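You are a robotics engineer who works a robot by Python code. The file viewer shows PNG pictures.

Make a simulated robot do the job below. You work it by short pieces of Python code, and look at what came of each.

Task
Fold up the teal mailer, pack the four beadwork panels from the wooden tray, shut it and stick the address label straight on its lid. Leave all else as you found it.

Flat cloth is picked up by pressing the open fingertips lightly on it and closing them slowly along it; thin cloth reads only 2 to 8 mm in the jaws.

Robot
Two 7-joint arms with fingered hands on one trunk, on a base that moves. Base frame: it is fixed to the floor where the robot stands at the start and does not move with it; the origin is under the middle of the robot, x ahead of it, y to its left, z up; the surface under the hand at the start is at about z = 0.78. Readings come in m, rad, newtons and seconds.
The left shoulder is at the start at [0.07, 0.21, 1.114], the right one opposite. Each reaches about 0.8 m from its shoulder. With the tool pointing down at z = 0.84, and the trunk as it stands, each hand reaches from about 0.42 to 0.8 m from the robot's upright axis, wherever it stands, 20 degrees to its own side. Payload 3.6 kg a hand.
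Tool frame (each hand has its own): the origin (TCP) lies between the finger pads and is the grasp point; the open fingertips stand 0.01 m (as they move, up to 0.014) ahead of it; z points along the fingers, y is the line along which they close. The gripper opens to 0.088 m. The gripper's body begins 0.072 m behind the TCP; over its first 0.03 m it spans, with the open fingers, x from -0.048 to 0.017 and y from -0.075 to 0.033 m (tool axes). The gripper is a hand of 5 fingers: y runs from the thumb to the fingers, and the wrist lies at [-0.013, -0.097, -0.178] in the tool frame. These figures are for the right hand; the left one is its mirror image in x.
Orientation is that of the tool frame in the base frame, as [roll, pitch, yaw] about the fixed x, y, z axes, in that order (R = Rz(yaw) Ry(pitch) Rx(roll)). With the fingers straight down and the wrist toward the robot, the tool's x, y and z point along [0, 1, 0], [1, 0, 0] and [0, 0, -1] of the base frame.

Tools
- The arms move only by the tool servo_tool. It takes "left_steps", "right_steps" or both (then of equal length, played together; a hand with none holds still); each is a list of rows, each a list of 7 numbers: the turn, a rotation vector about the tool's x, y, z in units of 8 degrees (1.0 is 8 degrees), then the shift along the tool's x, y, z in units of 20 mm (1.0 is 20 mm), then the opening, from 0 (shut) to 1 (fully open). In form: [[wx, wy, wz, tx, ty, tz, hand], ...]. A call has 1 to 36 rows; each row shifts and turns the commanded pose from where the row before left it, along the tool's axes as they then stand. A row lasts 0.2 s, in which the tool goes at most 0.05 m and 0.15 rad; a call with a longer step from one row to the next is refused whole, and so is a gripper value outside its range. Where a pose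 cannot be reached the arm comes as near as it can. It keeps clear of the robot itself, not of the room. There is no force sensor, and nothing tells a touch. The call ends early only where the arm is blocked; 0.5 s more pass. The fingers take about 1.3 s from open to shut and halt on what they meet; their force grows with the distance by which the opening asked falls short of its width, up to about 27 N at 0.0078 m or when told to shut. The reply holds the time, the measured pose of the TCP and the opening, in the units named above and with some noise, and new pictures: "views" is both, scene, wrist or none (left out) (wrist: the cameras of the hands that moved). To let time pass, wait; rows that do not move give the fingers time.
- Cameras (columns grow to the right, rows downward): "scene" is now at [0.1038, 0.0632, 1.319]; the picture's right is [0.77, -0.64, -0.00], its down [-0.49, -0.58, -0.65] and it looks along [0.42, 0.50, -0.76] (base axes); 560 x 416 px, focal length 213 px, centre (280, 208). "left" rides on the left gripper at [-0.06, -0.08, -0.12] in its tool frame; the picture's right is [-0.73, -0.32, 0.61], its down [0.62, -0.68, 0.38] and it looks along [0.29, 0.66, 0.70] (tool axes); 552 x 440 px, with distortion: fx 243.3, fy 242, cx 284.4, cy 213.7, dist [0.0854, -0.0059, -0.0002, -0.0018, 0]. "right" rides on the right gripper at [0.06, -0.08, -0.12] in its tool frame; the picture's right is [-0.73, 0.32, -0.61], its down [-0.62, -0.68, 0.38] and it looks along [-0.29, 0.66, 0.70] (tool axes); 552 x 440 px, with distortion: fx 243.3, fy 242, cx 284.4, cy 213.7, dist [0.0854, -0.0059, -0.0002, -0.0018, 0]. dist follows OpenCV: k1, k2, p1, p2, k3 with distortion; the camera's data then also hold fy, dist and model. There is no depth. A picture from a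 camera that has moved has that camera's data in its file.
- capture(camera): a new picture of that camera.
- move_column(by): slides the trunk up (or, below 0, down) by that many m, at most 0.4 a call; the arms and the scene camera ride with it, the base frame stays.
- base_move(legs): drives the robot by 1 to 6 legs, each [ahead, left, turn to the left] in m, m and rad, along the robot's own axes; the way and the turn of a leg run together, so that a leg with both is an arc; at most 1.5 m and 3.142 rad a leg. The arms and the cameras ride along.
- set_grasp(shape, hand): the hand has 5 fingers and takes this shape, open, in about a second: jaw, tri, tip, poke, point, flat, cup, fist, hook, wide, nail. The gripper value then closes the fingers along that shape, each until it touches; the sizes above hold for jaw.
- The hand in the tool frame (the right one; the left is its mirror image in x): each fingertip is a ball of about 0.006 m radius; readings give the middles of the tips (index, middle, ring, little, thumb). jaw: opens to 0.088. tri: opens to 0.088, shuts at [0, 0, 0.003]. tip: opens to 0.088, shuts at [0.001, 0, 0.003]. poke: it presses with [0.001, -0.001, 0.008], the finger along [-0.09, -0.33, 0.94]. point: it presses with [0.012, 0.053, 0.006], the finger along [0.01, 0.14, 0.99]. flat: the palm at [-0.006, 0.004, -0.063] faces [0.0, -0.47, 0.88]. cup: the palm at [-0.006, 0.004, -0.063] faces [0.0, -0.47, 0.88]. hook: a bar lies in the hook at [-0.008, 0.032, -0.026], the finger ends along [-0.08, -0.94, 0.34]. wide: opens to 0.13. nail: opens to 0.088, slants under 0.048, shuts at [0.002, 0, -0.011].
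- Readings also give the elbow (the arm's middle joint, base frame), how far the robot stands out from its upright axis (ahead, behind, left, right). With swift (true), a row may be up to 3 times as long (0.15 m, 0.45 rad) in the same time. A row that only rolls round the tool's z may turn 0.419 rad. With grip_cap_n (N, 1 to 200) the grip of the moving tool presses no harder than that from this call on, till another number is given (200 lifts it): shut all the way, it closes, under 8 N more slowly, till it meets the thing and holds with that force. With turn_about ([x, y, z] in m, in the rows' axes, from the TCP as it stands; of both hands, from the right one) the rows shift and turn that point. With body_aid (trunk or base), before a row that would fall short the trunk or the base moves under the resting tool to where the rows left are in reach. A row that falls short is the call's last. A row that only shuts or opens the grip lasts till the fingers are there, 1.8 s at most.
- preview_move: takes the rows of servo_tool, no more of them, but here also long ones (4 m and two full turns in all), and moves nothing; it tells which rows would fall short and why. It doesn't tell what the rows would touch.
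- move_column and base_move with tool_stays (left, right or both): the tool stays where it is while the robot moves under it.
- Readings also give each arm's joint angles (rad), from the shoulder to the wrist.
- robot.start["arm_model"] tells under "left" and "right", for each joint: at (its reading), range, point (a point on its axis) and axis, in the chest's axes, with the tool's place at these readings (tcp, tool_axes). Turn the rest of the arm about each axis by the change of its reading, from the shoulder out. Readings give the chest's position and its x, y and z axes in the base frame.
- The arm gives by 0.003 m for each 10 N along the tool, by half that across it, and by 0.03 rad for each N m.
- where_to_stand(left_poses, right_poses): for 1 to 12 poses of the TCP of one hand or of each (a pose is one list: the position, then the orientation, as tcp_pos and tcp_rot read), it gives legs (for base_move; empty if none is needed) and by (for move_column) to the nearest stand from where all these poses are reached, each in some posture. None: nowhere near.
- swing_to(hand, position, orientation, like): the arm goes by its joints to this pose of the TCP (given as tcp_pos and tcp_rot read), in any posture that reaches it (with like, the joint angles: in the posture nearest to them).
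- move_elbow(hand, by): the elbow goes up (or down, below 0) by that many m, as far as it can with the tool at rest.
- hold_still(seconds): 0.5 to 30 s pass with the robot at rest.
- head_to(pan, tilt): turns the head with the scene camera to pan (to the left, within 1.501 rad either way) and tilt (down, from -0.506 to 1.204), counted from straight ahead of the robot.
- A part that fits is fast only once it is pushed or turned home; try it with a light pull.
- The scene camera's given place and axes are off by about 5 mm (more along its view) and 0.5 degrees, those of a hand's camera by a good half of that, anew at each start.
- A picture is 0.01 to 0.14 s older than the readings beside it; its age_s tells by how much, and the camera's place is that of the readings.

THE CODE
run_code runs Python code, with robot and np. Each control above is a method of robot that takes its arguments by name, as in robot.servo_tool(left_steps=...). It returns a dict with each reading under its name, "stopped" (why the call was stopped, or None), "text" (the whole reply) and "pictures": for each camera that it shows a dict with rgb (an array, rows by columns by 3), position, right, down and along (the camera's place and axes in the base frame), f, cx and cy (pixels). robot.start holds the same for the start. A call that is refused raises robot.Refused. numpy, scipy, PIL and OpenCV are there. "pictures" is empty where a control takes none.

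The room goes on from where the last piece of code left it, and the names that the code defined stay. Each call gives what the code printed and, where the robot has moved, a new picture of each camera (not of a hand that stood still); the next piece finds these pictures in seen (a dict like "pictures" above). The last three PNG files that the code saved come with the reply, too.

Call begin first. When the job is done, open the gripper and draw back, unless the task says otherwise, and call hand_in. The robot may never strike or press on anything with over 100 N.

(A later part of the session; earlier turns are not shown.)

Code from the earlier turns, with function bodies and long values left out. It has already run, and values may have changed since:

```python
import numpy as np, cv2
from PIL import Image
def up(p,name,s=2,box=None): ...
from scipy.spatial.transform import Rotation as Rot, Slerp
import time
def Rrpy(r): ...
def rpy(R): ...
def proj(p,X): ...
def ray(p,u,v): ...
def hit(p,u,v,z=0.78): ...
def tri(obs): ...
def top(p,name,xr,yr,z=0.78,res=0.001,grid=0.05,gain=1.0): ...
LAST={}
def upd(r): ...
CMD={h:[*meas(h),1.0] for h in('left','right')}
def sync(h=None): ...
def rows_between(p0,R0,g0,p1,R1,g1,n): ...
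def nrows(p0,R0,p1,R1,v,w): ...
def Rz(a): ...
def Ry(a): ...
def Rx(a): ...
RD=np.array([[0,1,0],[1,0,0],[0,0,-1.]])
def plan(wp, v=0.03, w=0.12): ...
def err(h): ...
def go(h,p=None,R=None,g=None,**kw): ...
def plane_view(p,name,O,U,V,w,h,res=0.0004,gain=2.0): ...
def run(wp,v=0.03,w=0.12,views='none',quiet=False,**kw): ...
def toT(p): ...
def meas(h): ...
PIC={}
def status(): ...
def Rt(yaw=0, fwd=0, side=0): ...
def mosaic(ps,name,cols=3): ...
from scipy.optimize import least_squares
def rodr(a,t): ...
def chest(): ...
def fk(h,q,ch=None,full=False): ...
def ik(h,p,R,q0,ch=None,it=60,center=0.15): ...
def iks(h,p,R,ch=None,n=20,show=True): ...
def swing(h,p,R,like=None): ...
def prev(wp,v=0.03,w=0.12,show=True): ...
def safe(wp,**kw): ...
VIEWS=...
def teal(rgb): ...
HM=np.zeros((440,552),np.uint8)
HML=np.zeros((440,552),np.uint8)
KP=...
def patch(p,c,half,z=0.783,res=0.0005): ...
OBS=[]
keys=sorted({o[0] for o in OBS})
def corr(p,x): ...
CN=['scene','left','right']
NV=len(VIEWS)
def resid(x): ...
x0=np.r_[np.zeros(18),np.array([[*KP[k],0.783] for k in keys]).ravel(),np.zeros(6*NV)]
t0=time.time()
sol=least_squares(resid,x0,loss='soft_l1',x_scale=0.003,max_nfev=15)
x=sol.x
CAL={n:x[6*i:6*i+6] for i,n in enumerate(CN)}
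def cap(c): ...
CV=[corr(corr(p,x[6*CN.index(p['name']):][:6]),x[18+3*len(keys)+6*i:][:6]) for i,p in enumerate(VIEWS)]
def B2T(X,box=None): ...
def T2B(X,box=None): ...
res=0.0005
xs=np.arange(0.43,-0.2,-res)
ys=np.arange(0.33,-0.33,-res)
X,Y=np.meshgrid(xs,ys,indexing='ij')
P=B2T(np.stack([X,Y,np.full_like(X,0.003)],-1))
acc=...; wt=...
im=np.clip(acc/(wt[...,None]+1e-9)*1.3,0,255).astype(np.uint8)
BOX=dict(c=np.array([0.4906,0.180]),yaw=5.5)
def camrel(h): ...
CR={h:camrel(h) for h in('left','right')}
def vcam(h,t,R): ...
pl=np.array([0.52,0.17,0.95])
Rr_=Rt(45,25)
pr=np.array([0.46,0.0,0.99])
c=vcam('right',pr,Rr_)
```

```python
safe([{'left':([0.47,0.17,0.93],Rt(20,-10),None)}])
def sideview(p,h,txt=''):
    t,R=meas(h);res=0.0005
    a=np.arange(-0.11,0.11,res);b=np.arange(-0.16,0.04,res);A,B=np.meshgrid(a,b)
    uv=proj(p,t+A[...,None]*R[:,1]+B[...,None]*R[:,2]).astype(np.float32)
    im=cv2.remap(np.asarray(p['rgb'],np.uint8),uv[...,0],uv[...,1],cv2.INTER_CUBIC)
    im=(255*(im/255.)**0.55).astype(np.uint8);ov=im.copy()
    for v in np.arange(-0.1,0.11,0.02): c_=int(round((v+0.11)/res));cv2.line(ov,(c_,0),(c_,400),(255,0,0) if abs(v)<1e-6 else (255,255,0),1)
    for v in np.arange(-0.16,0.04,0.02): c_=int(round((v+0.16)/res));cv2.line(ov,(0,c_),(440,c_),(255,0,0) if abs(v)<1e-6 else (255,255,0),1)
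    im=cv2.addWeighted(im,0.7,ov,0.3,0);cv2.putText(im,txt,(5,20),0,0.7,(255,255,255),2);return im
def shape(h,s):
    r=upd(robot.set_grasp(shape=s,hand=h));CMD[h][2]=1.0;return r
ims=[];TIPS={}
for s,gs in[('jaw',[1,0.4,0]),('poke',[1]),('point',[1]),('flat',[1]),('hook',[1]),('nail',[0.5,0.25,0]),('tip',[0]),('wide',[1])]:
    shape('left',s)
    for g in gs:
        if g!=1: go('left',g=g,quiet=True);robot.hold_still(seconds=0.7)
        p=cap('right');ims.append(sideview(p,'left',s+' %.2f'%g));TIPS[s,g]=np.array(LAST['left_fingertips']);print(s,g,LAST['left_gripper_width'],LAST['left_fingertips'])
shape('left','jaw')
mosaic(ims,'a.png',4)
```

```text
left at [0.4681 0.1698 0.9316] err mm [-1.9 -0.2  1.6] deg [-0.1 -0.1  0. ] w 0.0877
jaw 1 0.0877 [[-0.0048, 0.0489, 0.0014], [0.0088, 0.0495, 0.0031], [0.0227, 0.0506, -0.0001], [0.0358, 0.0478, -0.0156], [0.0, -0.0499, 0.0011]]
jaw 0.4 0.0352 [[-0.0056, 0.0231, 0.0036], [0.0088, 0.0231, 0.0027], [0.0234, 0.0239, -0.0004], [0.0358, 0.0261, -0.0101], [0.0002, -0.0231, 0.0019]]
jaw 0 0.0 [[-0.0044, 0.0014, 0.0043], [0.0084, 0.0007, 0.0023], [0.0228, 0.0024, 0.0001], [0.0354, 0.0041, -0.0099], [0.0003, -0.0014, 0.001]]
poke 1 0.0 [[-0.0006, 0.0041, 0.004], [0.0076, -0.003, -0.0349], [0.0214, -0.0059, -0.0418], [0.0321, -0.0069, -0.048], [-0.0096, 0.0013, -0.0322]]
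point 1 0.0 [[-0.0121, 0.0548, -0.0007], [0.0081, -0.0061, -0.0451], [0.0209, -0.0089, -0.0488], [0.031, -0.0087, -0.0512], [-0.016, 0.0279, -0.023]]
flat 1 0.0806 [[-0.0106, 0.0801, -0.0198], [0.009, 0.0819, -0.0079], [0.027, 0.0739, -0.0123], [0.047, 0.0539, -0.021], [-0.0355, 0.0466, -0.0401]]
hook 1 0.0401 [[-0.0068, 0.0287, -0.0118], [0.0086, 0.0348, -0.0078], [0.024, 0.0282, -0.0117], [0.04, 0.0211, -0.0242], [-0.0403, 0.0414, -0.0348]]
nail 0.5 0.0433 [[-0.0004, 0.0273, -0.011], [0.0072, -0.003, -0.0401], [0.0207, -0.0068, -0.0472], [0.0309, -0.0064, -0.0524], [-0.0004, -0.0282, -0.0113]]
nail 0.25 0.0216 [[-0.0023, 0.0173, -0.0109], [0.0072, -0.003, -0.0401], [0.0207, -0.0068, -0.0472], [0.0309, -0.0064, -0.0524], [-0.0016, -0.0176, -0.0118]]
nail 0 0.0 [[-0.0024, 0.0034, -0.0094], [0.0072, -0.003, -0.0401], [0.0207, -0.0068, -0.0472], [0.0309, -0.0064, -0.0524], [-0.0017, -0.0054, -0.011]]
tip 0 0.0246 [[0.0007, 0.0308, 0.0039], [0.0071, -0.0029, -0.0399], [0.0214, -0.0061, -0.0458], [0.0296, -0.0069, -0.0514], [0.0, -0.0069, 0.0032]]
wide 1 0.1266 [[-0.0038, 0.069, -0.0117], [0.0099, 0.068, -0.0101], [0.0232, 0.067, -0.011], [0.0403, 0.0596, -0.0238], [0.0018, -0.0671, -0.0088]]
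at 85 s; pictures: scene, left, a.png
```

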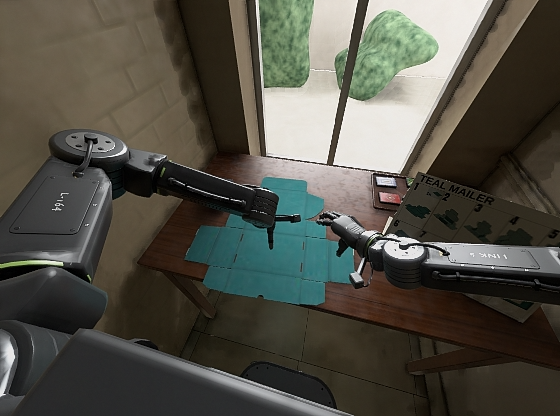

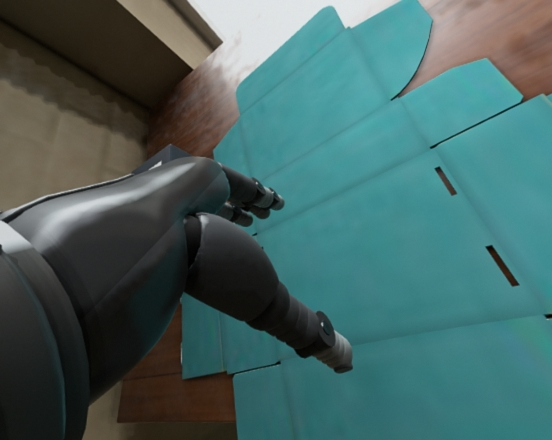

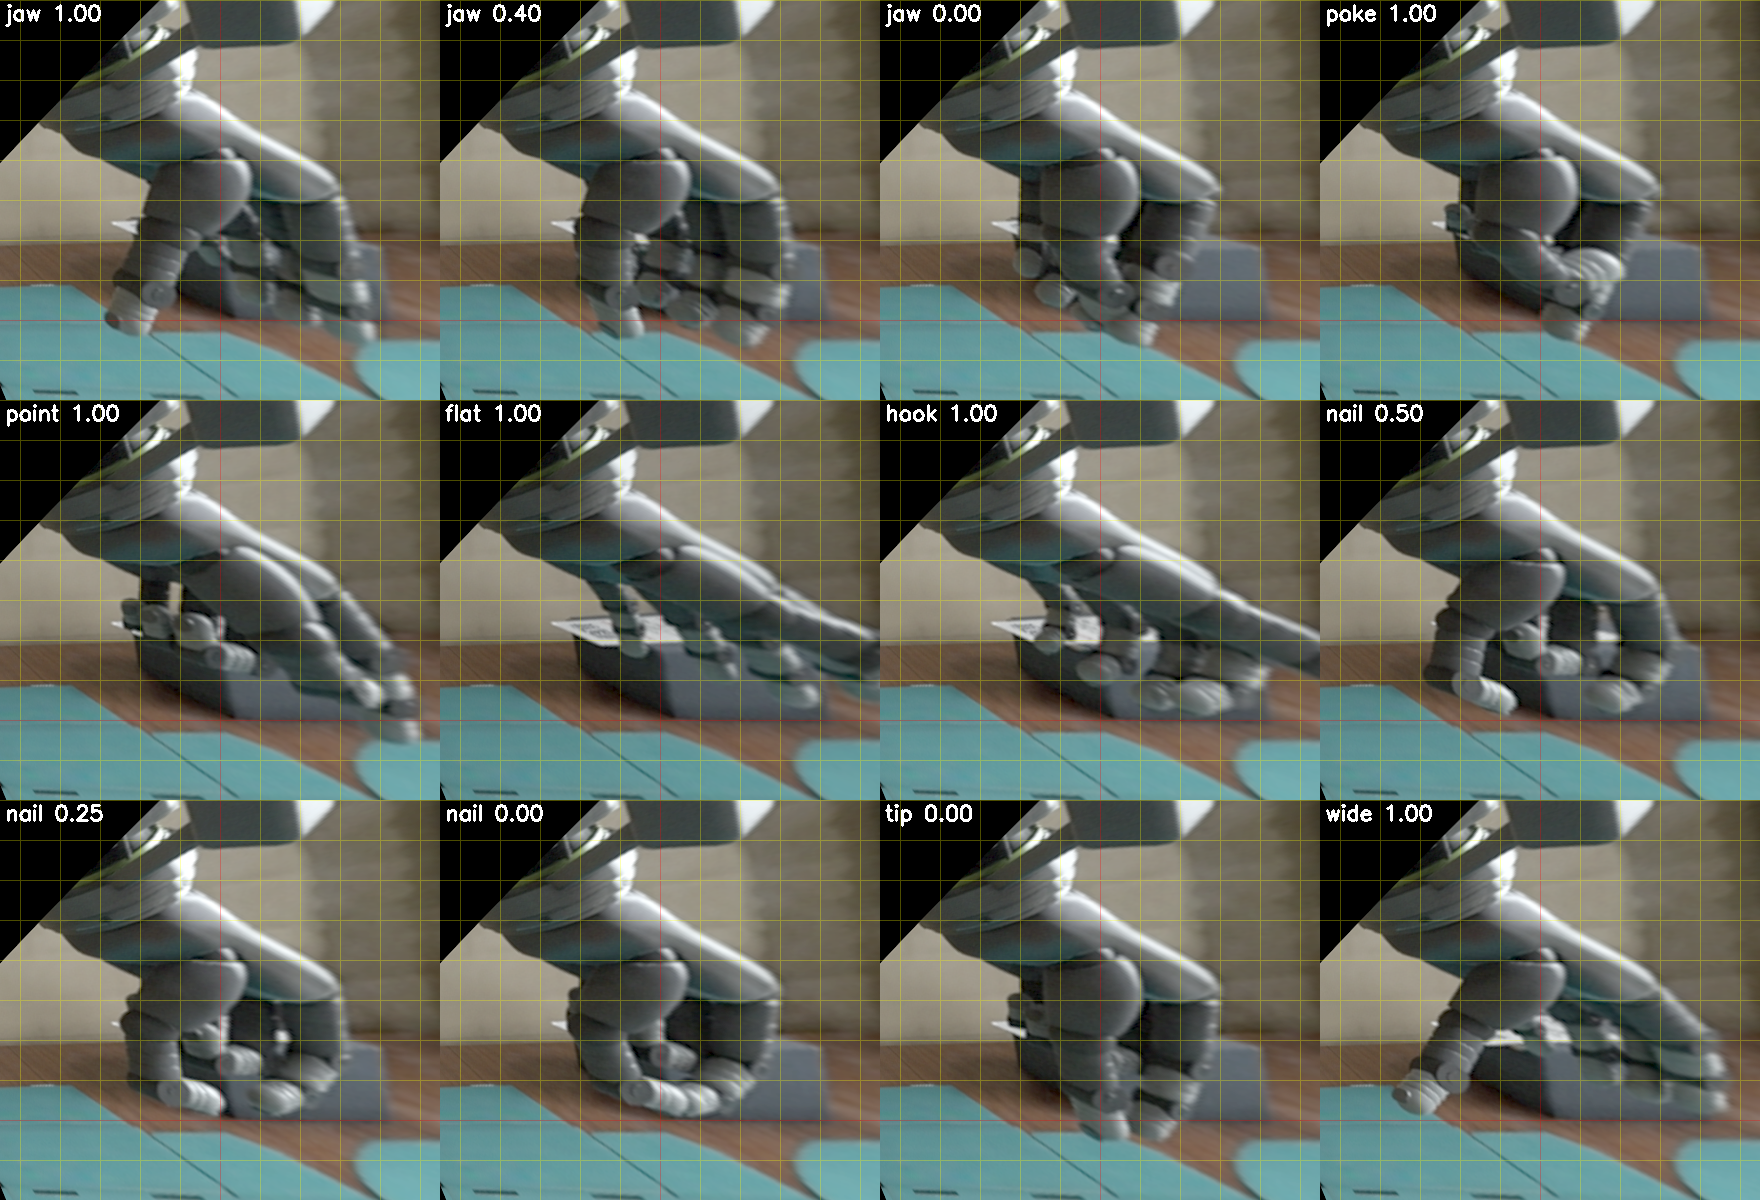

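```python
def avg(h,n=4):
    ps=[];ts=[]
    for i in range(n):
        upd(robot.capture(camera='scene'));ps.append(meas(h)[0]);ts.append(LAST[h+'_fingertips'])
    return np.mean(ps,0),np.mean(ts,0)
pH=B2T([0.01,-0.03,0.0])
safe([{'left':([0.42,0.36,0.95],Rt(-10,0),None)},{'right':(pH+[0,0,0.10],Rt(60),None)},{'right':(pH+[0,0,0.025],Rt(60),None)}])
status()
for z in[0.016,0.013,0.010,0.008,0.006]:
    go('right',pH+[0,0,z],v=0.005,quiet=True)
    p,t=avg('right');print(z,np.round((p-CMD['right'][0])*1000,1),np.round(t[[0,1,2,4]]*1000,1).tolist())
```

```text
left at [0.4176 0.3603 0.9508] err mm [-2.4  0.3  0.8] deg [-0.1 -0.3  0.2] w 0.081
right at [0.5017 0.1534 0.8065] err mm [-1.7  2.3  1.5] deg [-0.2 -0.4  0. ] w 0.0878
left [0.4176 0.3603 0.9508] z [ 0.01 -0.   -1.  ] y [ 0.99 -0.17  0.01] w 0.081 jaw q [1.651, 1.543, -2.105, 2.22, 0.766, -0.707, 0.871] elbow [0.104 0.546 1.241]
right [0.5017 0.1534 0.8065] z [ 0.01 -0.   -1.  ] y [0.5  0.87 0.  ] w 0.0878 jaw q [1.417, -0.096, -2.363, 1.157, 1.131, -0.201, 0.771] elbow [ 0.362 -0.129  1.184]
base [-0.006  0.033  0.   ] 0.1 chest z 1.2517 out [0.568, 0.267, 0.584, 0.268]
0.016 [-1.3  1.8  2.8] [[4.7, 48.3, 2.0], [-9.8, 50.6, 3.2], [-22.7, 49.9, -0.8], [-0.2, -49.8, 1.5]]
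0.013 [-1.6  1.2  3. ] [[4.7, 48.3, 2.0], [-9.8, 50.6, 3.2], [-22.7, 49.9, -0.8], [-0.2, -49.8, 1.5]]
0.01 [-1.8  1.1  2.5] [[4.7, 48.3, 2.0], [-9.8, 50.6, 3.2], [-22.7, 49.9, -0.8], [-0.2, -49.8, 1.5]]
0.008 [-0.4  2.3  5.1] [[4.7, 48.3, 2.0], [-9.8, 50.6, 3.2], [-22.7, 49.9, -0.8], [-0.2, -49.8, 1.5]]
0.006 [-0.5  2.4  6.9] [[4.7, 48.3, 2.0], [-9.8, 50.6, 3.2], [-22.7, 49.9, -0.8], [-0.2, -49.8, 1.5]]
at 97 s; pictures: scene, right, left
```

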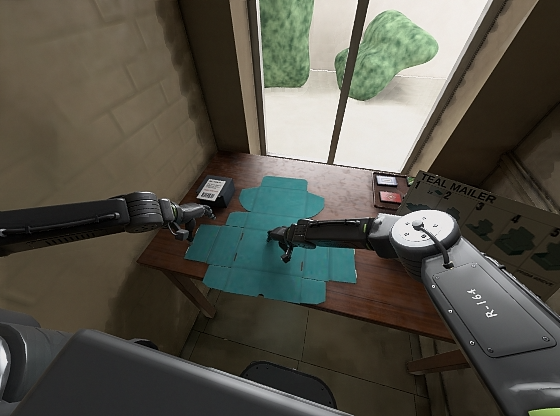

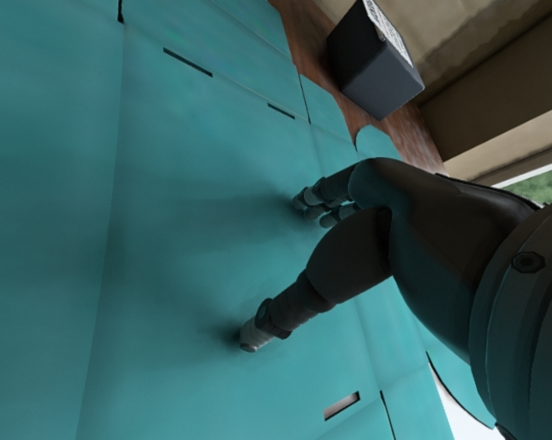

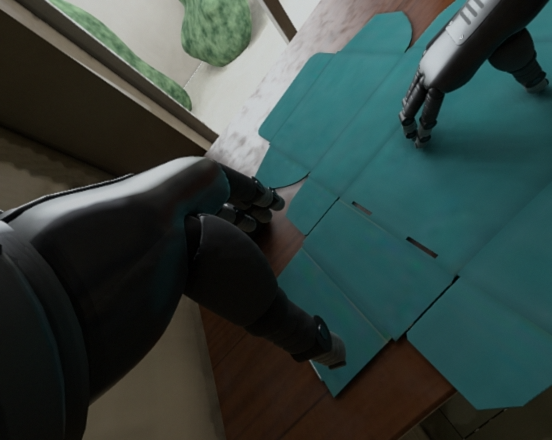

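```python
CMD['right'][0]=CMD['right'][0]+np.array([-0.0016,0.0014,0.0027])
ANG=dict(front=0,back=0,lid=0,tuck=0,dustL=0,dustR=0,earFL=0,earFR=0,earBL=0,earBR=0,sideL=0,sideR=0,stripL=0,stripR=0,inL=0,inR=0)
HZ=0.0015
def hinge(pt,ax,ang):
    R=rodr(np.array(ax,float),np.radians(ang));pt=np.array(pt,float);M=np.eye(4);M[:3,:3]=R;M[:3,3]=pt-R@pt;return M
def panels(A):
    out={};I=np.eye(4)
    def add(n,M,pts): P=np.array([[x,y,HZ,1] for x,y in pts]);out[n]=(P@M.T)[:,:3]
    add('base',I,[(-.082,-.1245),(.082,-.1245),(.082,.1245),(-.082,.1245)])
    F=hinge([-.082,0,HZ],[0,1,0],A['front']);add('front',F,[(-.082,-.1205),(-.1655,-.1205),(-.1655,.1205),(-.082,.1205)])
    Bk=hinge([.082,0,HZ],[0,-1,0],A['back']);add('back',Bk,[(.082,-.1205),(.165,-.1205),(.165,.1205),(.082,.1205)])
    Ld=Bk@hinge([.165,0,HZ],[0,-1,0],A['lid']);add('lid',Ld,[(.165,-.1125),(.325,-.1125),(.325,.1125),(.165,.1125)])
    Tk=Ld@hinge([.325,0,HZ],[0,-1,0],A['tuck']);add('tuck',Tk,[(.325,-.108),(.385,-.108),(.397,-.102),(.401,-.09),(.401,.09),(.397,.102),(.385,.108),(.325,.108)])
    for s,n in((1,'L'),(-1,'R')):
        m=lambda pts:[(x,s*y) for x,y in pts]
        add('dust'+n,Ld@hinge([0,s*.1125,HZ],[s,0,0],A['dust'+n]),m([(.166,.1125),(.170,.130),(.183,.150),(.205,.170),(.235,.187),(.292,.187),(.318,.1125)]))
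        add('earF'+n,F@hinge([0,s*.1205,HZ],[s,0,0],A['earF'+n]),m([(-.084,.1205),(-.085,.198),(-.147,.198),(-.160,.174),(-.163,.1205)]))
        add('earB'+n,Bk@hinge([0,s*.1205,HZ],[s,0,0],A['earB'+n]),m([(.084,.1205),(.085,.198),(.147,.198),(.160,.174),(.163,.1205)]))
        Sd=hinge([0,s*.1245,HZ],[s,0,0],A['side'+n]);add('side'+n,Sd,m([(-.083,.1245),(-.083,.207),(.083,.207),(.083,.1245)]))
        St=Sd@hinge([0,s*.207,HZ],[s,0,0],A['strip'+n]);add('strip'+n,St,m([(-.079,.207),(-.079,.2145),(.079,.2145),(.079,.207)]))
        add('in'+n,St@hinge([0,s*.2145,HZ],[s,0,0],A['in'+n]),m([(-.079,.2145),(-.0765,.2955),(.0765,.2955),(.079,.2145)]))
        for xx in(-.044,.044): add('slot%s%d'%(n,xx>0),I,m([(xx-.017,.1148),(xx+.017,.1148),(xx+.017,.1192),(xx-.017,.1192)]))
    return out
def overlay(p,A=None,s=2,box=None,crop=None,gam=0.8,only=None):
    A={**ANG,**(A or {})}
    im=cv2.resize(np.asarray(p['rgb'],np.uint8),None,fx=s,fy=s,interpolation=cv2.INTER_CUBIC);im=(255*(im/255.)**gam).astype(np.uint8)
    if only!=[]:
      for n,P in panels(A).items():
        if only and not any(n.startswith(o) for o in only): continue
        Q=np.concatenate([np.linspace(P[i],P[(i+1)%len(P)],6) for i in range(len(P))]);Q=B2T(Q,box)
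        if ((Q-p['position'])@p['along']).min()<0.02: continue
        uv=(proj(p,Q)+0.5)*s-0.5
        cv2.polylines(im,[np.round(np.clip(uv,-5000,5000)*16).astype(np.int32)],True,(255,230,0),1,cv2.LINE_AA,4)
    if crop: im=im[int(crop[1]*s):int(crop[3]*s),int(crop[0]*s):int(crop[2]*s)]
    return im
def show(cams=('scene','left','right'),A=None,only=None,half=110):
    for c,n in zip(cams,'abc'):
        p=cap(c)
        if c=='scene':
            u,v=proj(p,B2T([0.06,0,0.05]));u=int(np.clip(u,half*1.2,560-half*1.2));v=int(np.clip(v,half*0.8,416-half*0.8))
            Image.fromarray(overlay(p,A,4,crop=(u-half*1.2,v-half*0.8,u+half*1.2,v+half*0.8),only=only)).save(n+'.png')
        else: Image.fromarray(overlay(p,A,2,only=only)).save(n+'.png')
def moved(p,R,box0,box1):
    return B2T(T2B(p,box0),box1),Rz(box1['yaw']-box0['yaw'])@R
B1=dict(c=np.array([0.465,0.115]),yaw=0.7)
p,R=moved(CMD['right'][0],CMD['right'][1],BOX,B1)
safe([{'right':(p,R,None)}],v=0.006)
BOX=B1
show()
```

```text
right at [0.4735 0.0895 0.7924] err mm [-0.3  2.9  3.7] deg [ 0.4 -0.6  0.4] w 0.0874
at 105 s; pictures: scene, right, a.png, b.png, c.png
```

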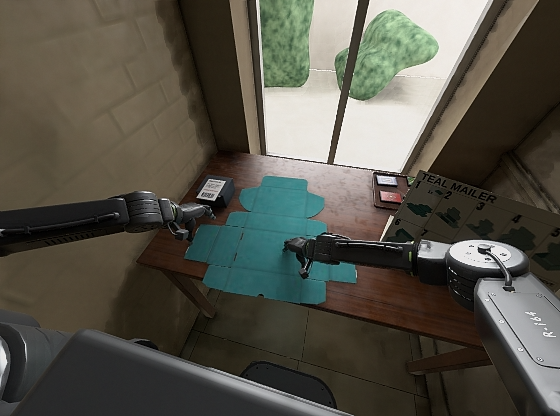

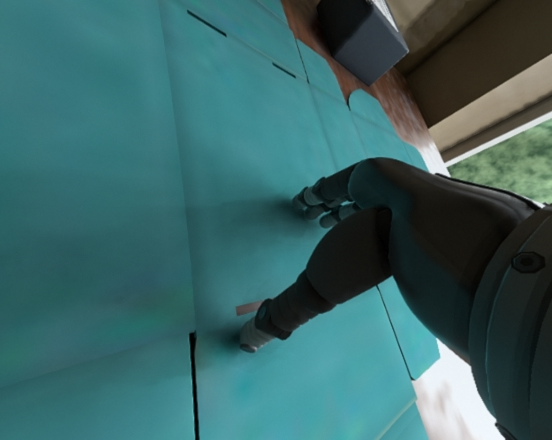

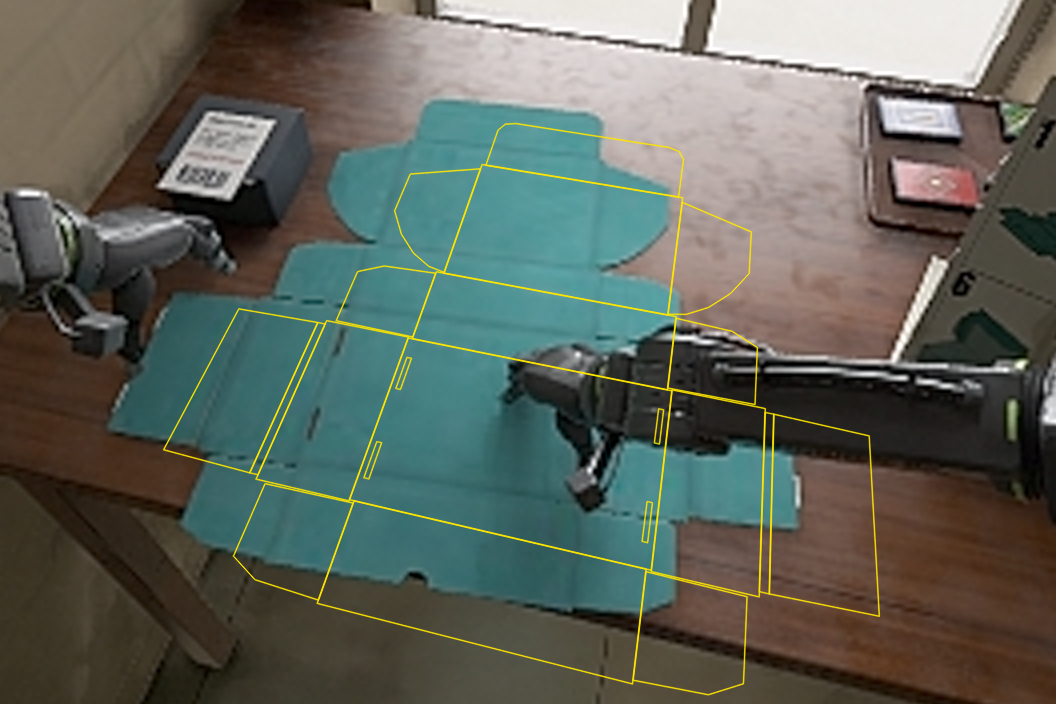

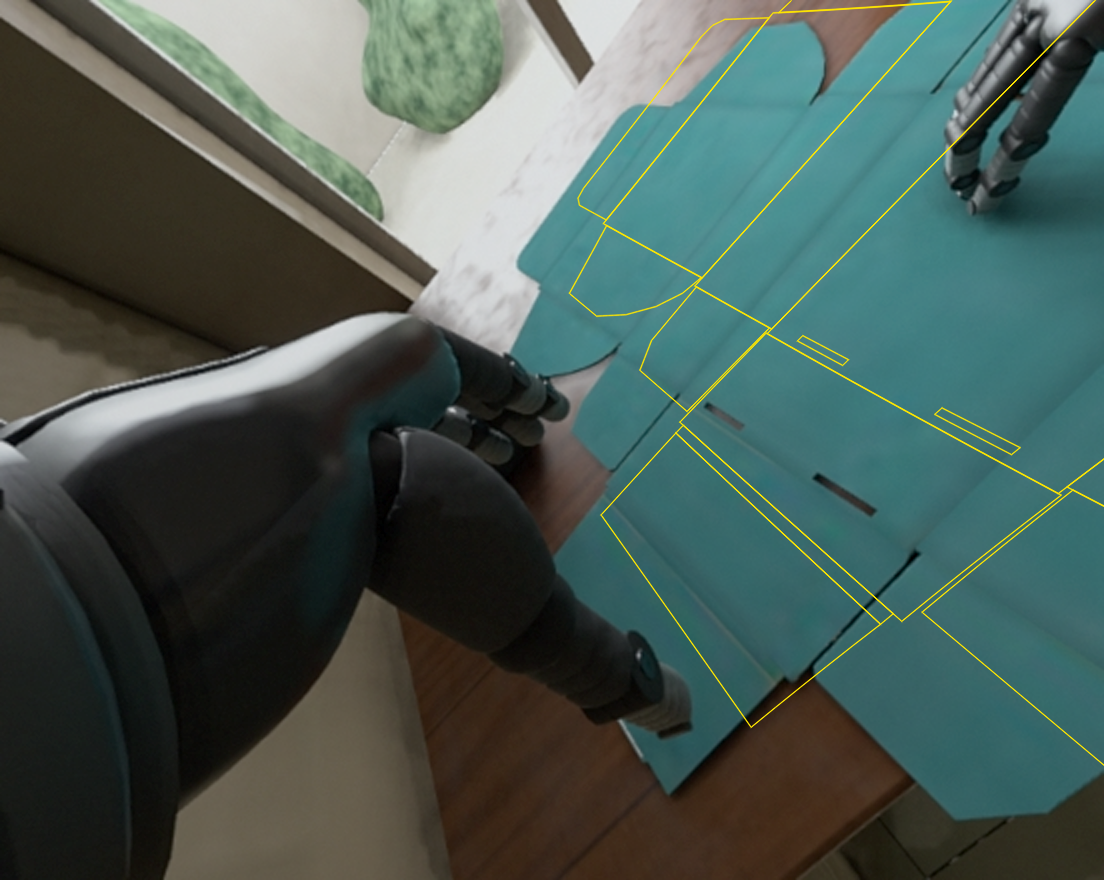

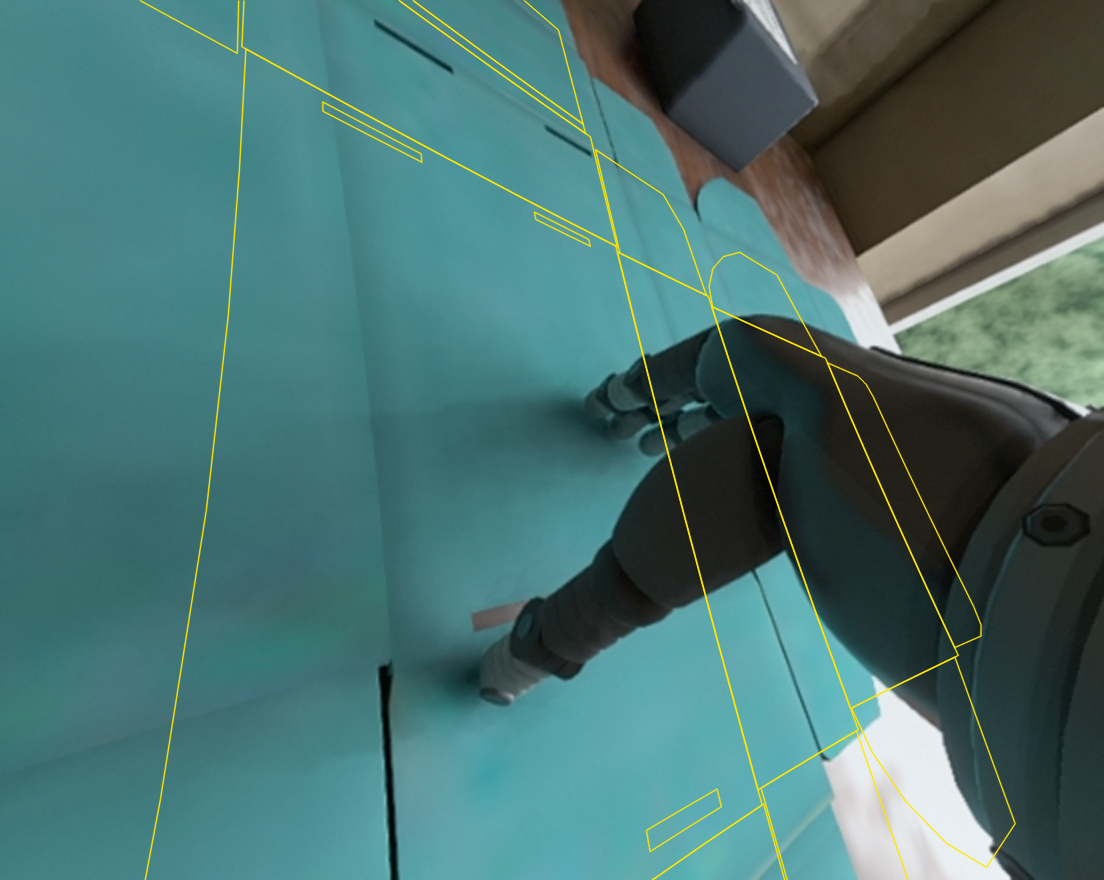

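```python
BOX=dict(c=np.array([0.4906,0.180]),yaw=5.5)
def RB(yaw=0,fwd=0,side=0): return Rz(BOX['yaw'])@Rt(yaw,fwd,side)
def resync(h,n=6):
    ps=[];Rs=[]
    for i in range(n):
        upd(robot.capture(camera='scene'));p,R=meas(h);ps.append(p);Rs.append(R)
    p=np.mean(ps,0);R=Rot.from_matrix(Rs).mean().as_matrix()
    print('resync',h,np.round((p-CMD[h][0])*1000,1),np.round(np.degrees(Rot.from_matrix(R@CMD[h][1].T).as_rotvec()),2));CMD[h][0],CMD[h][1]=p,R
go('right',CMD['right'][0]+[0,0,0.02])
pH=B2T([0.015,-0.04,0.0])
safe([{'right':(pH+[0,0,0.025],RB(60),None)}]);resync('right')
go('right',pH+[0,0,0.0085],RB(60),v=0.005)
shape('left','nail');go('left',g=0.5);resync('left')
print(LAST['left_fingertips'])
THUMB=np.array([0,-0.0282,-0.0113])
def at(pt,R,off): return np.asarray(pt)-R@off
Rl=RB(0,30)
pre=at(B2T([-0.195,0.085,-0.012]),Rl,THUMB)
print(pre)
iks('left',pre,Rl)
prev([{'left':(pre+[0,0,0.08],Rl,None)},{'left':(pre,Rl,None)}])
```

```text
right at [0.4738 0.087  0.808 ] err mm [-0.   0.3 -0.7] deg [-0.4 -0.2  0. ] w 0.0882
right at [0.5094 0.1421 0.8039] err mm [-0.   0.5 -1.1] deg [ 0.1 -0.1 -0.1] w 0.0882
resync right [-0.   0.5 -1.1] [ 0.14 -0.06 -0.09]
right at [0.5107 0.1415 0.7909] err mm [ 1.4 -0.2  2.4] deg [ 0.5 -0.4 -0.1] w 0.0871
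left at [0.4189 0.3602 0.951 ] err mm [-1.1  0.2  1. ] deg [-0.1 -0.3  0.2] w 0.0437
resync left [-1.1  0.2  1. ] [-0.11 -0.31  0.24]
[[0.0, 0.0279, -0.0105], [0.0075, -0.0035, -0.0402], [0.0213, -0.0067, -0.0468], [0.0312, -0.007, -0.052], [-0.0009, -0.0288, -0.0122]]
[0.31828432 0.24880102 0.77231391]
   [-0.52  0.72 -0.63  2.    1.94  0.85 -1.37] margin 0.51 elbow [-0.03  0.43  1.02]
   [-0.75  0.19 -0.12  2.    1.93  0.28 -1.76] margin 0.40 elbow [-0.12  0.3   1.  ]
   [-0.76 -0.1   0.08  2.    0.22 -0.08 -0.25] margin 0.31 elbow [-0.12  0.21  1.  ]
   [-0.75 -0.16  0.12  2.    0.79 -0.11 -0.85] margin 0.24 elbow [-0.12  0.2   1.  ]
   [-0.08  0.95 -1.22  2.   -1.06 -1.2   1.97] margin 0.21 elbow [0.06 0.47 1.04]
   [-0.74 -0.19  0.15  2.   -2.18  0.14  2.09] margin 0.21 elbow [-0.11  0.19  1.  ]
at 116 s; pictures: scene, right, left
```

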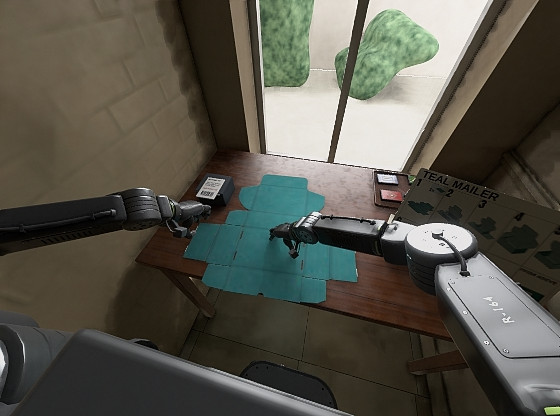

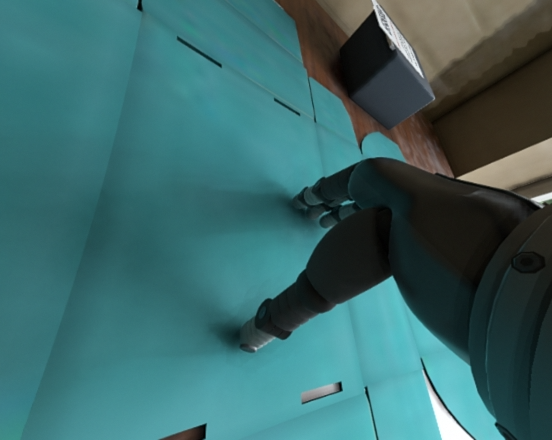

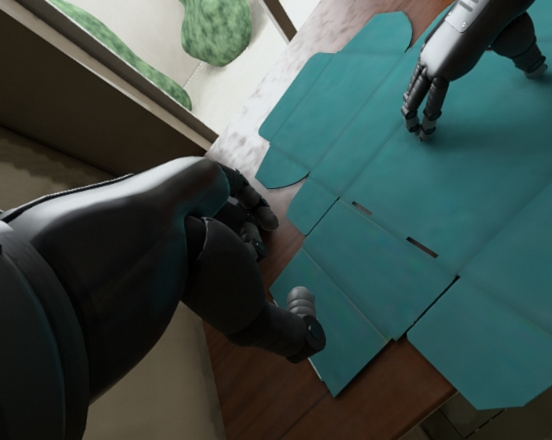

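```python
Rl=RB(0,35)
pre=at(B2T([-0.195,0.10,-0.012]),Rl,THUMB)
safe([{'left':(pre+[0,0,0.08],Rl,None)},{'left':(pre,Rl,None),'v':0.015}])
safe([{'left':(at(B2T([-0.154,0.10,-0.012]),Rl,THUMB),Rl,None),'v':0.008}])
status();show(('scene','left','right'))
```

```text
left at [0.3168 0.2634 0.7749] err mm [ 0.5 -0.3 -0. ] deg [-0.   0.1 -0.2] w 0.0436
left at [0.3561 0.2682 0.7758] err mm [-1.1  0.6  0.9] deg [-0.   0.1 -0.2] w 0.0436
left [0.3561 0.2682 0.7758] z [ 0.57  0.05 -0.82] y [0.82 0.08 0.57] w 0.0436 nail q [-0.072, 0.939, -1.131, 1.918, -1.129, -1.121, 2.026] elbow [0.066 0.476 1.037]
right [0.51   0.1423 0.7915] z [ 0.01  0.   -1.  ] y [0.42 0.91 0.01] w 0.088 jaw q [1.22, 0.042, -2.004, 1.077, 1.422, -0.367, 0.017] elbow [ 0.347 -0.164  1.125]
base [-0.006  0.033  0.   ] 0.1 chest z 1.2413 out [0.574, 0.267, 0.517, 0.275]
at 121 s; pictures: scene, left, a.png, b.png, c.png
```

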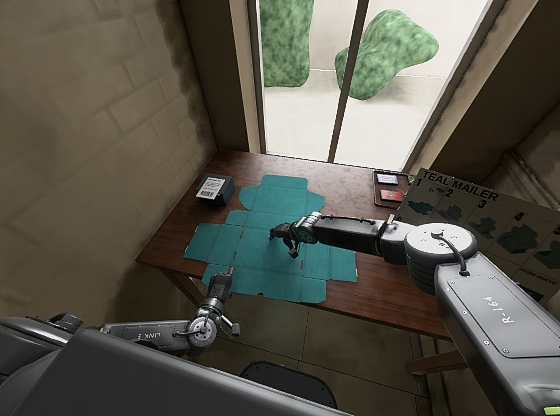

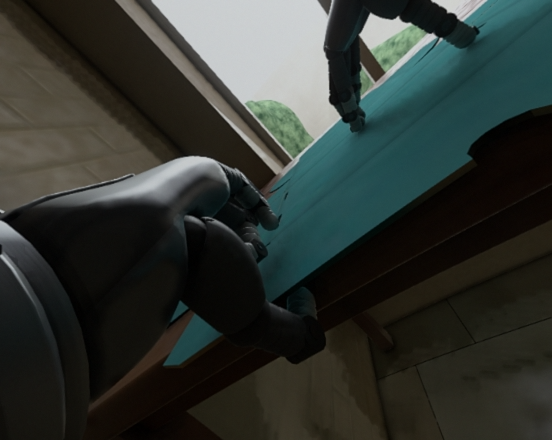

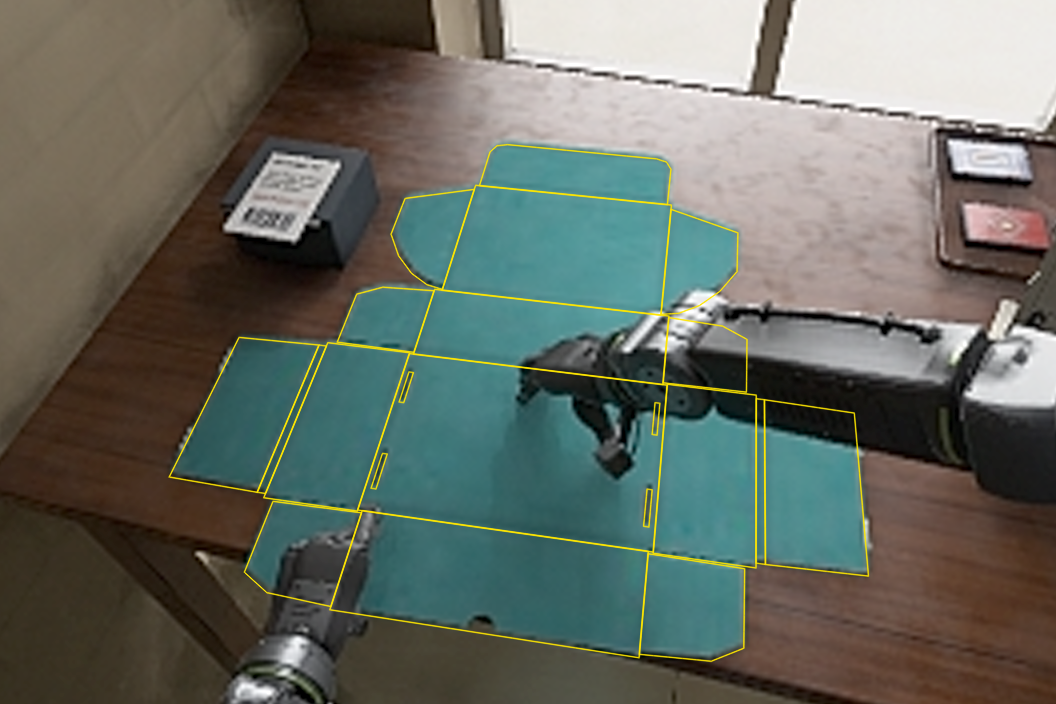

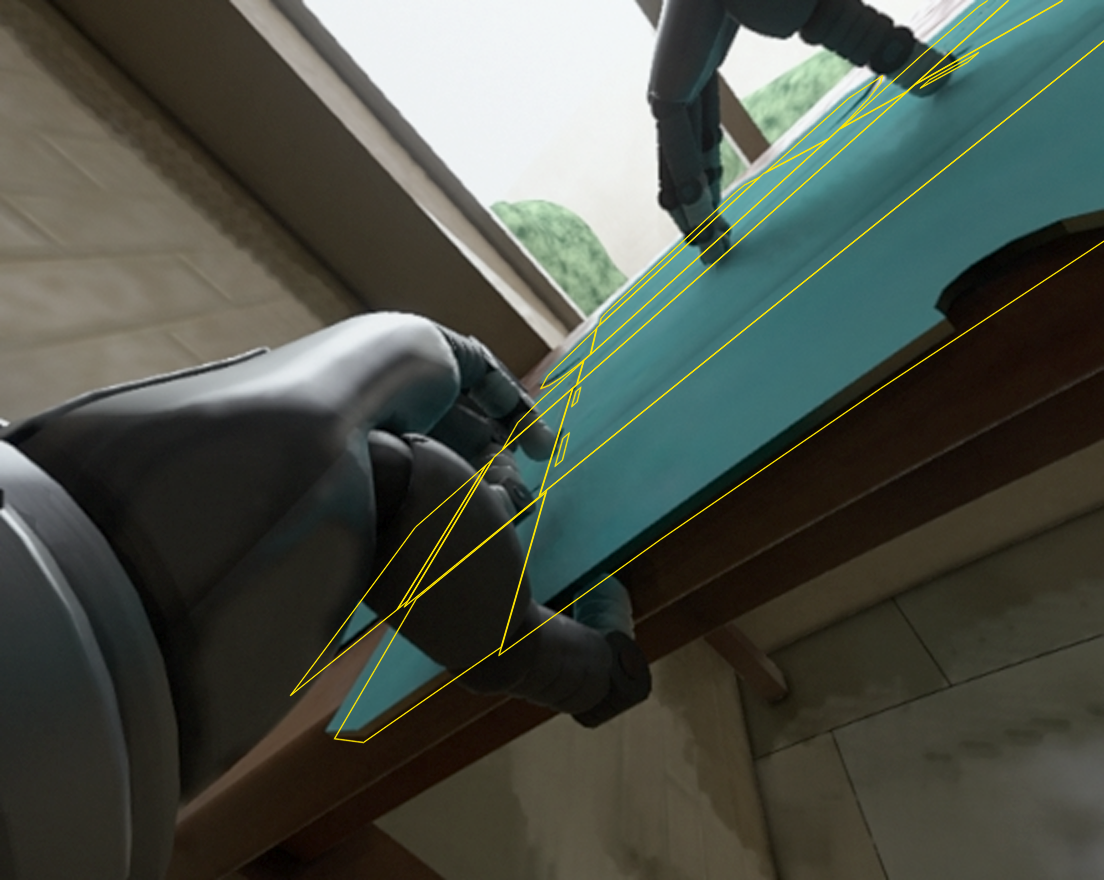

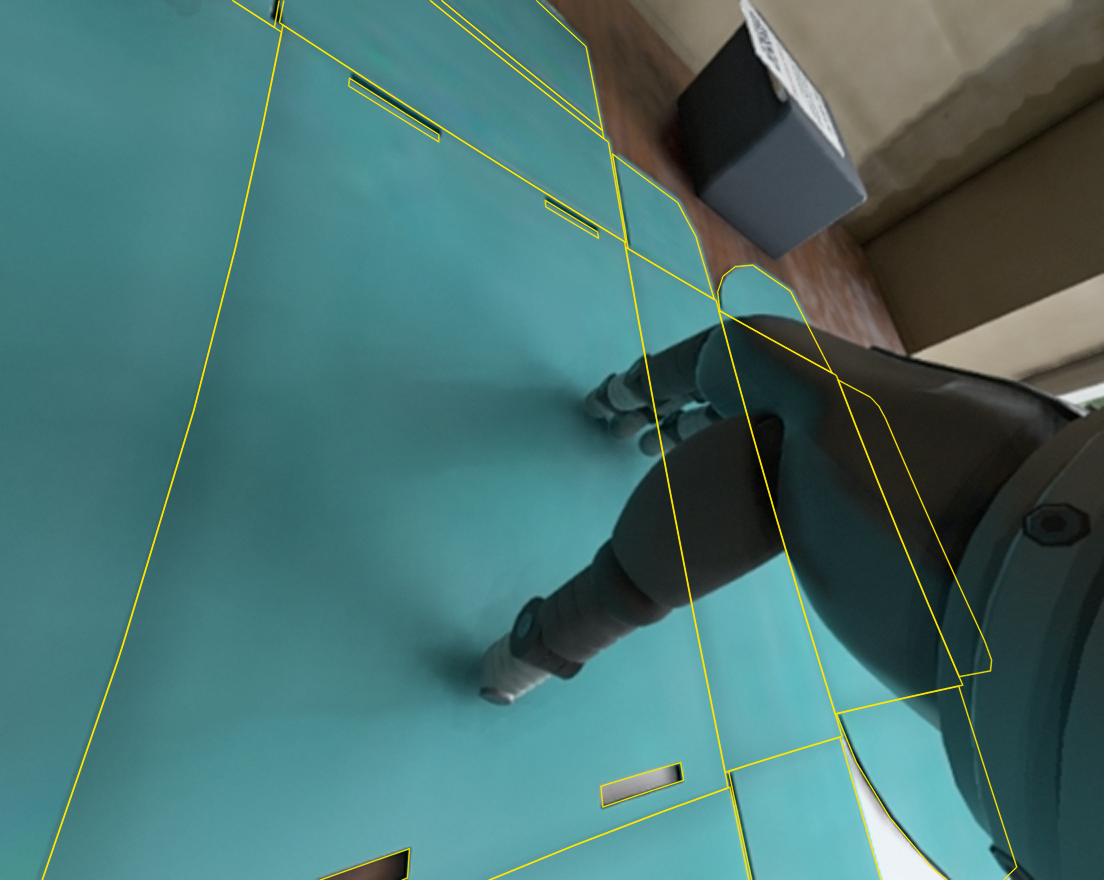

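```python
def fw(a,r=0.070,d=0.008,y=0.10,f=None):
    t=np.radians(a);f=np.interp(a,[0,60,130],[35,25,0]) if f is None else f
    R=RB(0,f);pt=B2T([-0.082-r*np.cos(t)-d*np.sin(t),y,HZ+r*np.sin(t)-d*np.cos(t)])
    return at(pt,R,THUMB),R,None
safe([{'left':fw(a)} for a in range(0,76,5)],v=0.01)
p1=cap('right');s1=cap('scene');l1=cap('left')
safe([{'left':fw(a)} for a in range(70,44,-5)],v=0.01)
p2=cap('right');s2=cap('scene');l2=cap('left')
mosaic([overlay(p1,{'front':75},1.5,only=['front','base','earF']),overlay(l1,{'front':75},1.5,only=['front','base','earF']),overlay(p2,{'front':45},1.5,only=['front','base','earF']),overlay(l2,{'front':45},1.5,only=['front','base','earF'])],'a.png',2)
mosaic([overlay(s1,{'front':75},4,crop=(170,190,380,330)),overlay(s2,{'front':45},4,crop=(170,190,380,330))],'b.png',2)
```

```text
left at [0.4035 0.2738 0.8462] err mm [-0.4  1.7  0.3] deg [ 0.1 -0.1 -0.3] w 0.0436
left at [0.3747 0.2708 0.828 ] err mm [ 0.1  1.5 -0.3] deg [ 0.   0.3 -0.2] w 0.0437
at 127 s; pictures: scene, left, a.png, b.png
```

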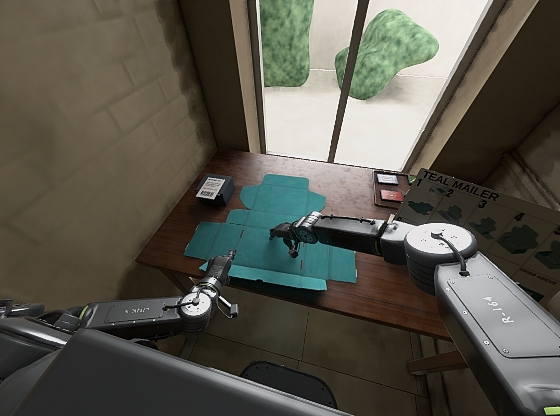

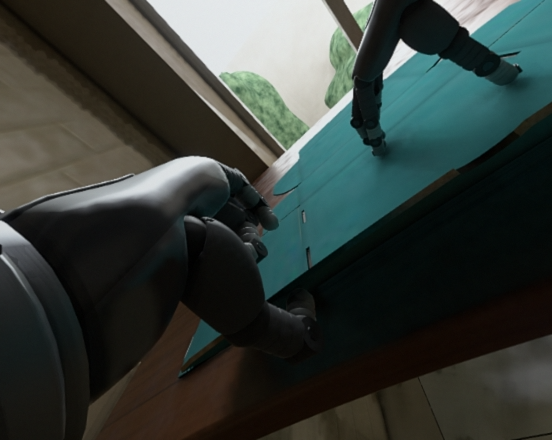

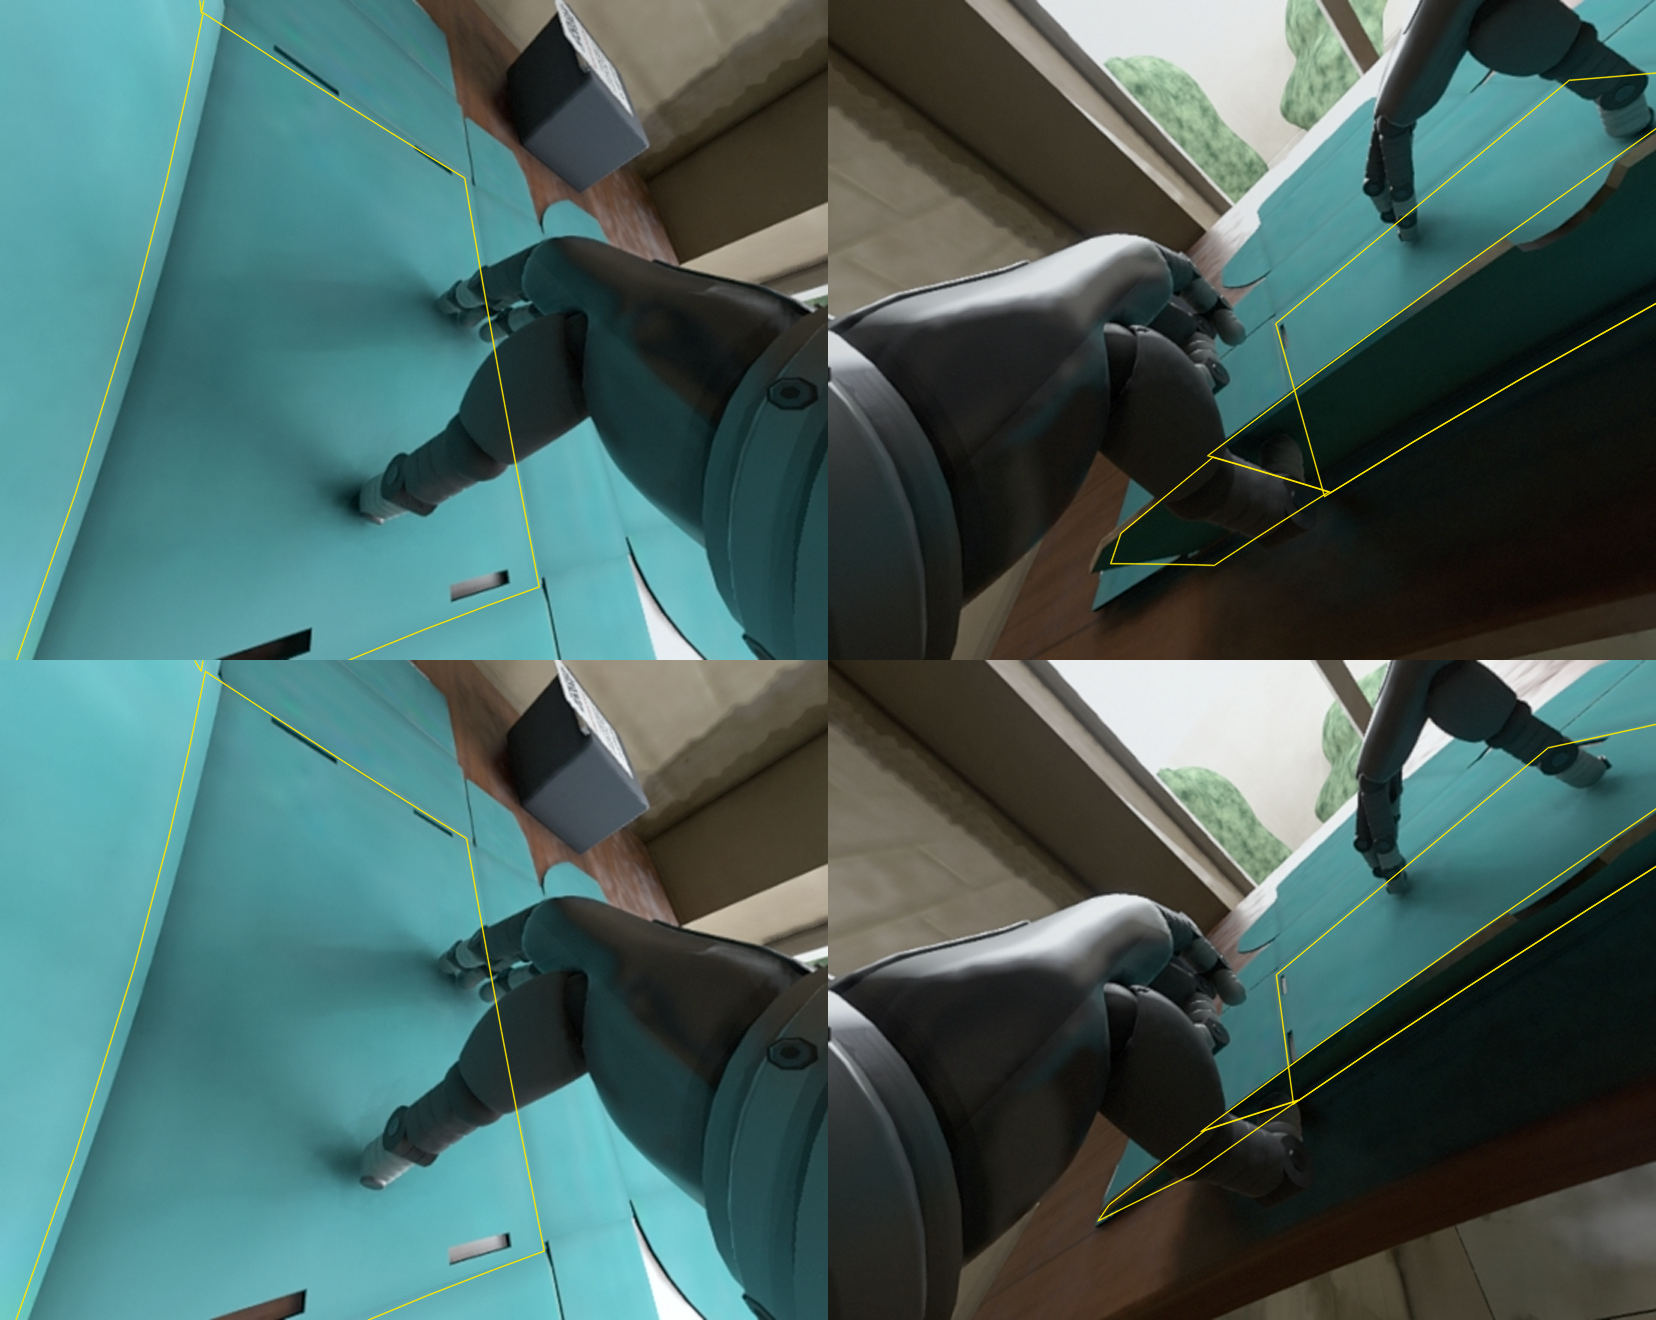

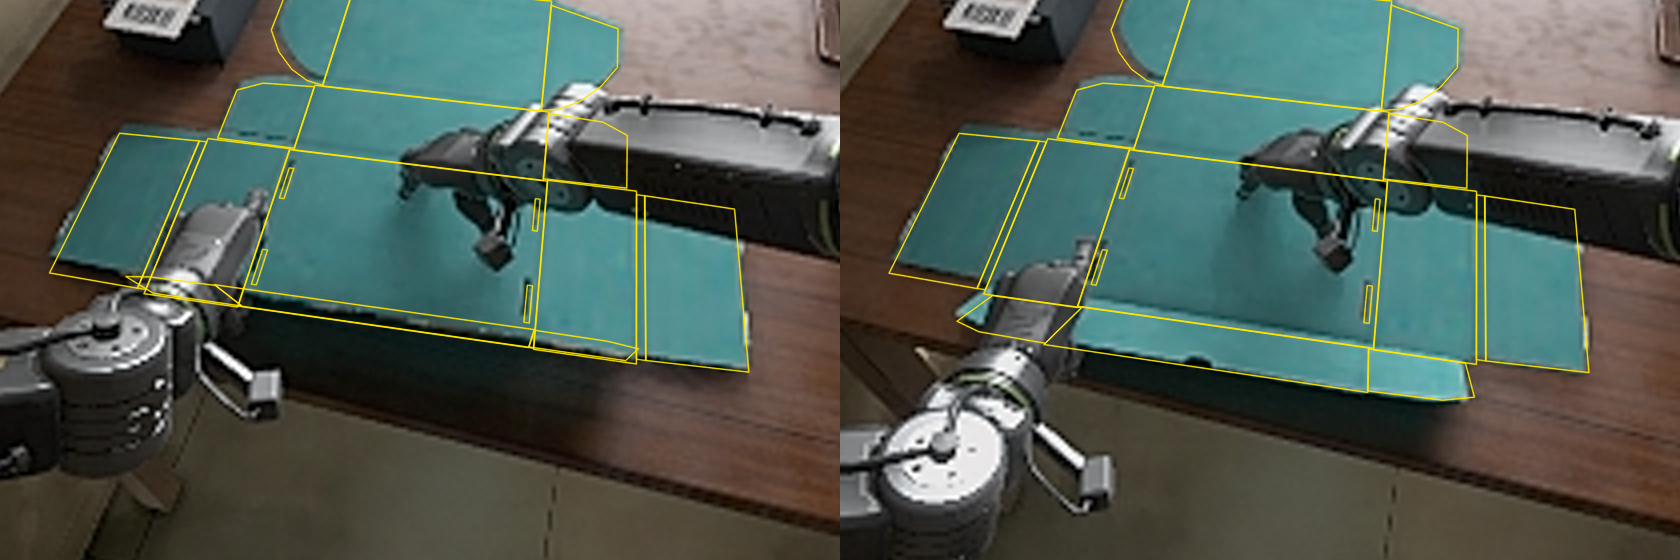

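```python
safe([{'left':fw(a)} for a in range(40,14,-5)],v=0.01)
robot.hold_still(seconds=1.0)
p2=cap('right');s2=cap('scene');l2=cap('left')
mosaic([overlay(p2,{'front':30},1.5,only=['front','base','earF','slot']),overlay(l2,{'front':30},1.5,only=['front','base','earF'])],'a.png',2)
mosaic([overlay(s2,{'front':30},6,crop=(170,190,380,330))],'b.png',1)
```

```text
left at [0.3608 0.2679 0.7983] err mm [1.  0.  0.8] deg [ 0.1  0.2 -0.2] w 0.0437
at 130 s; pictures: scene, left, a.png, b.png
```

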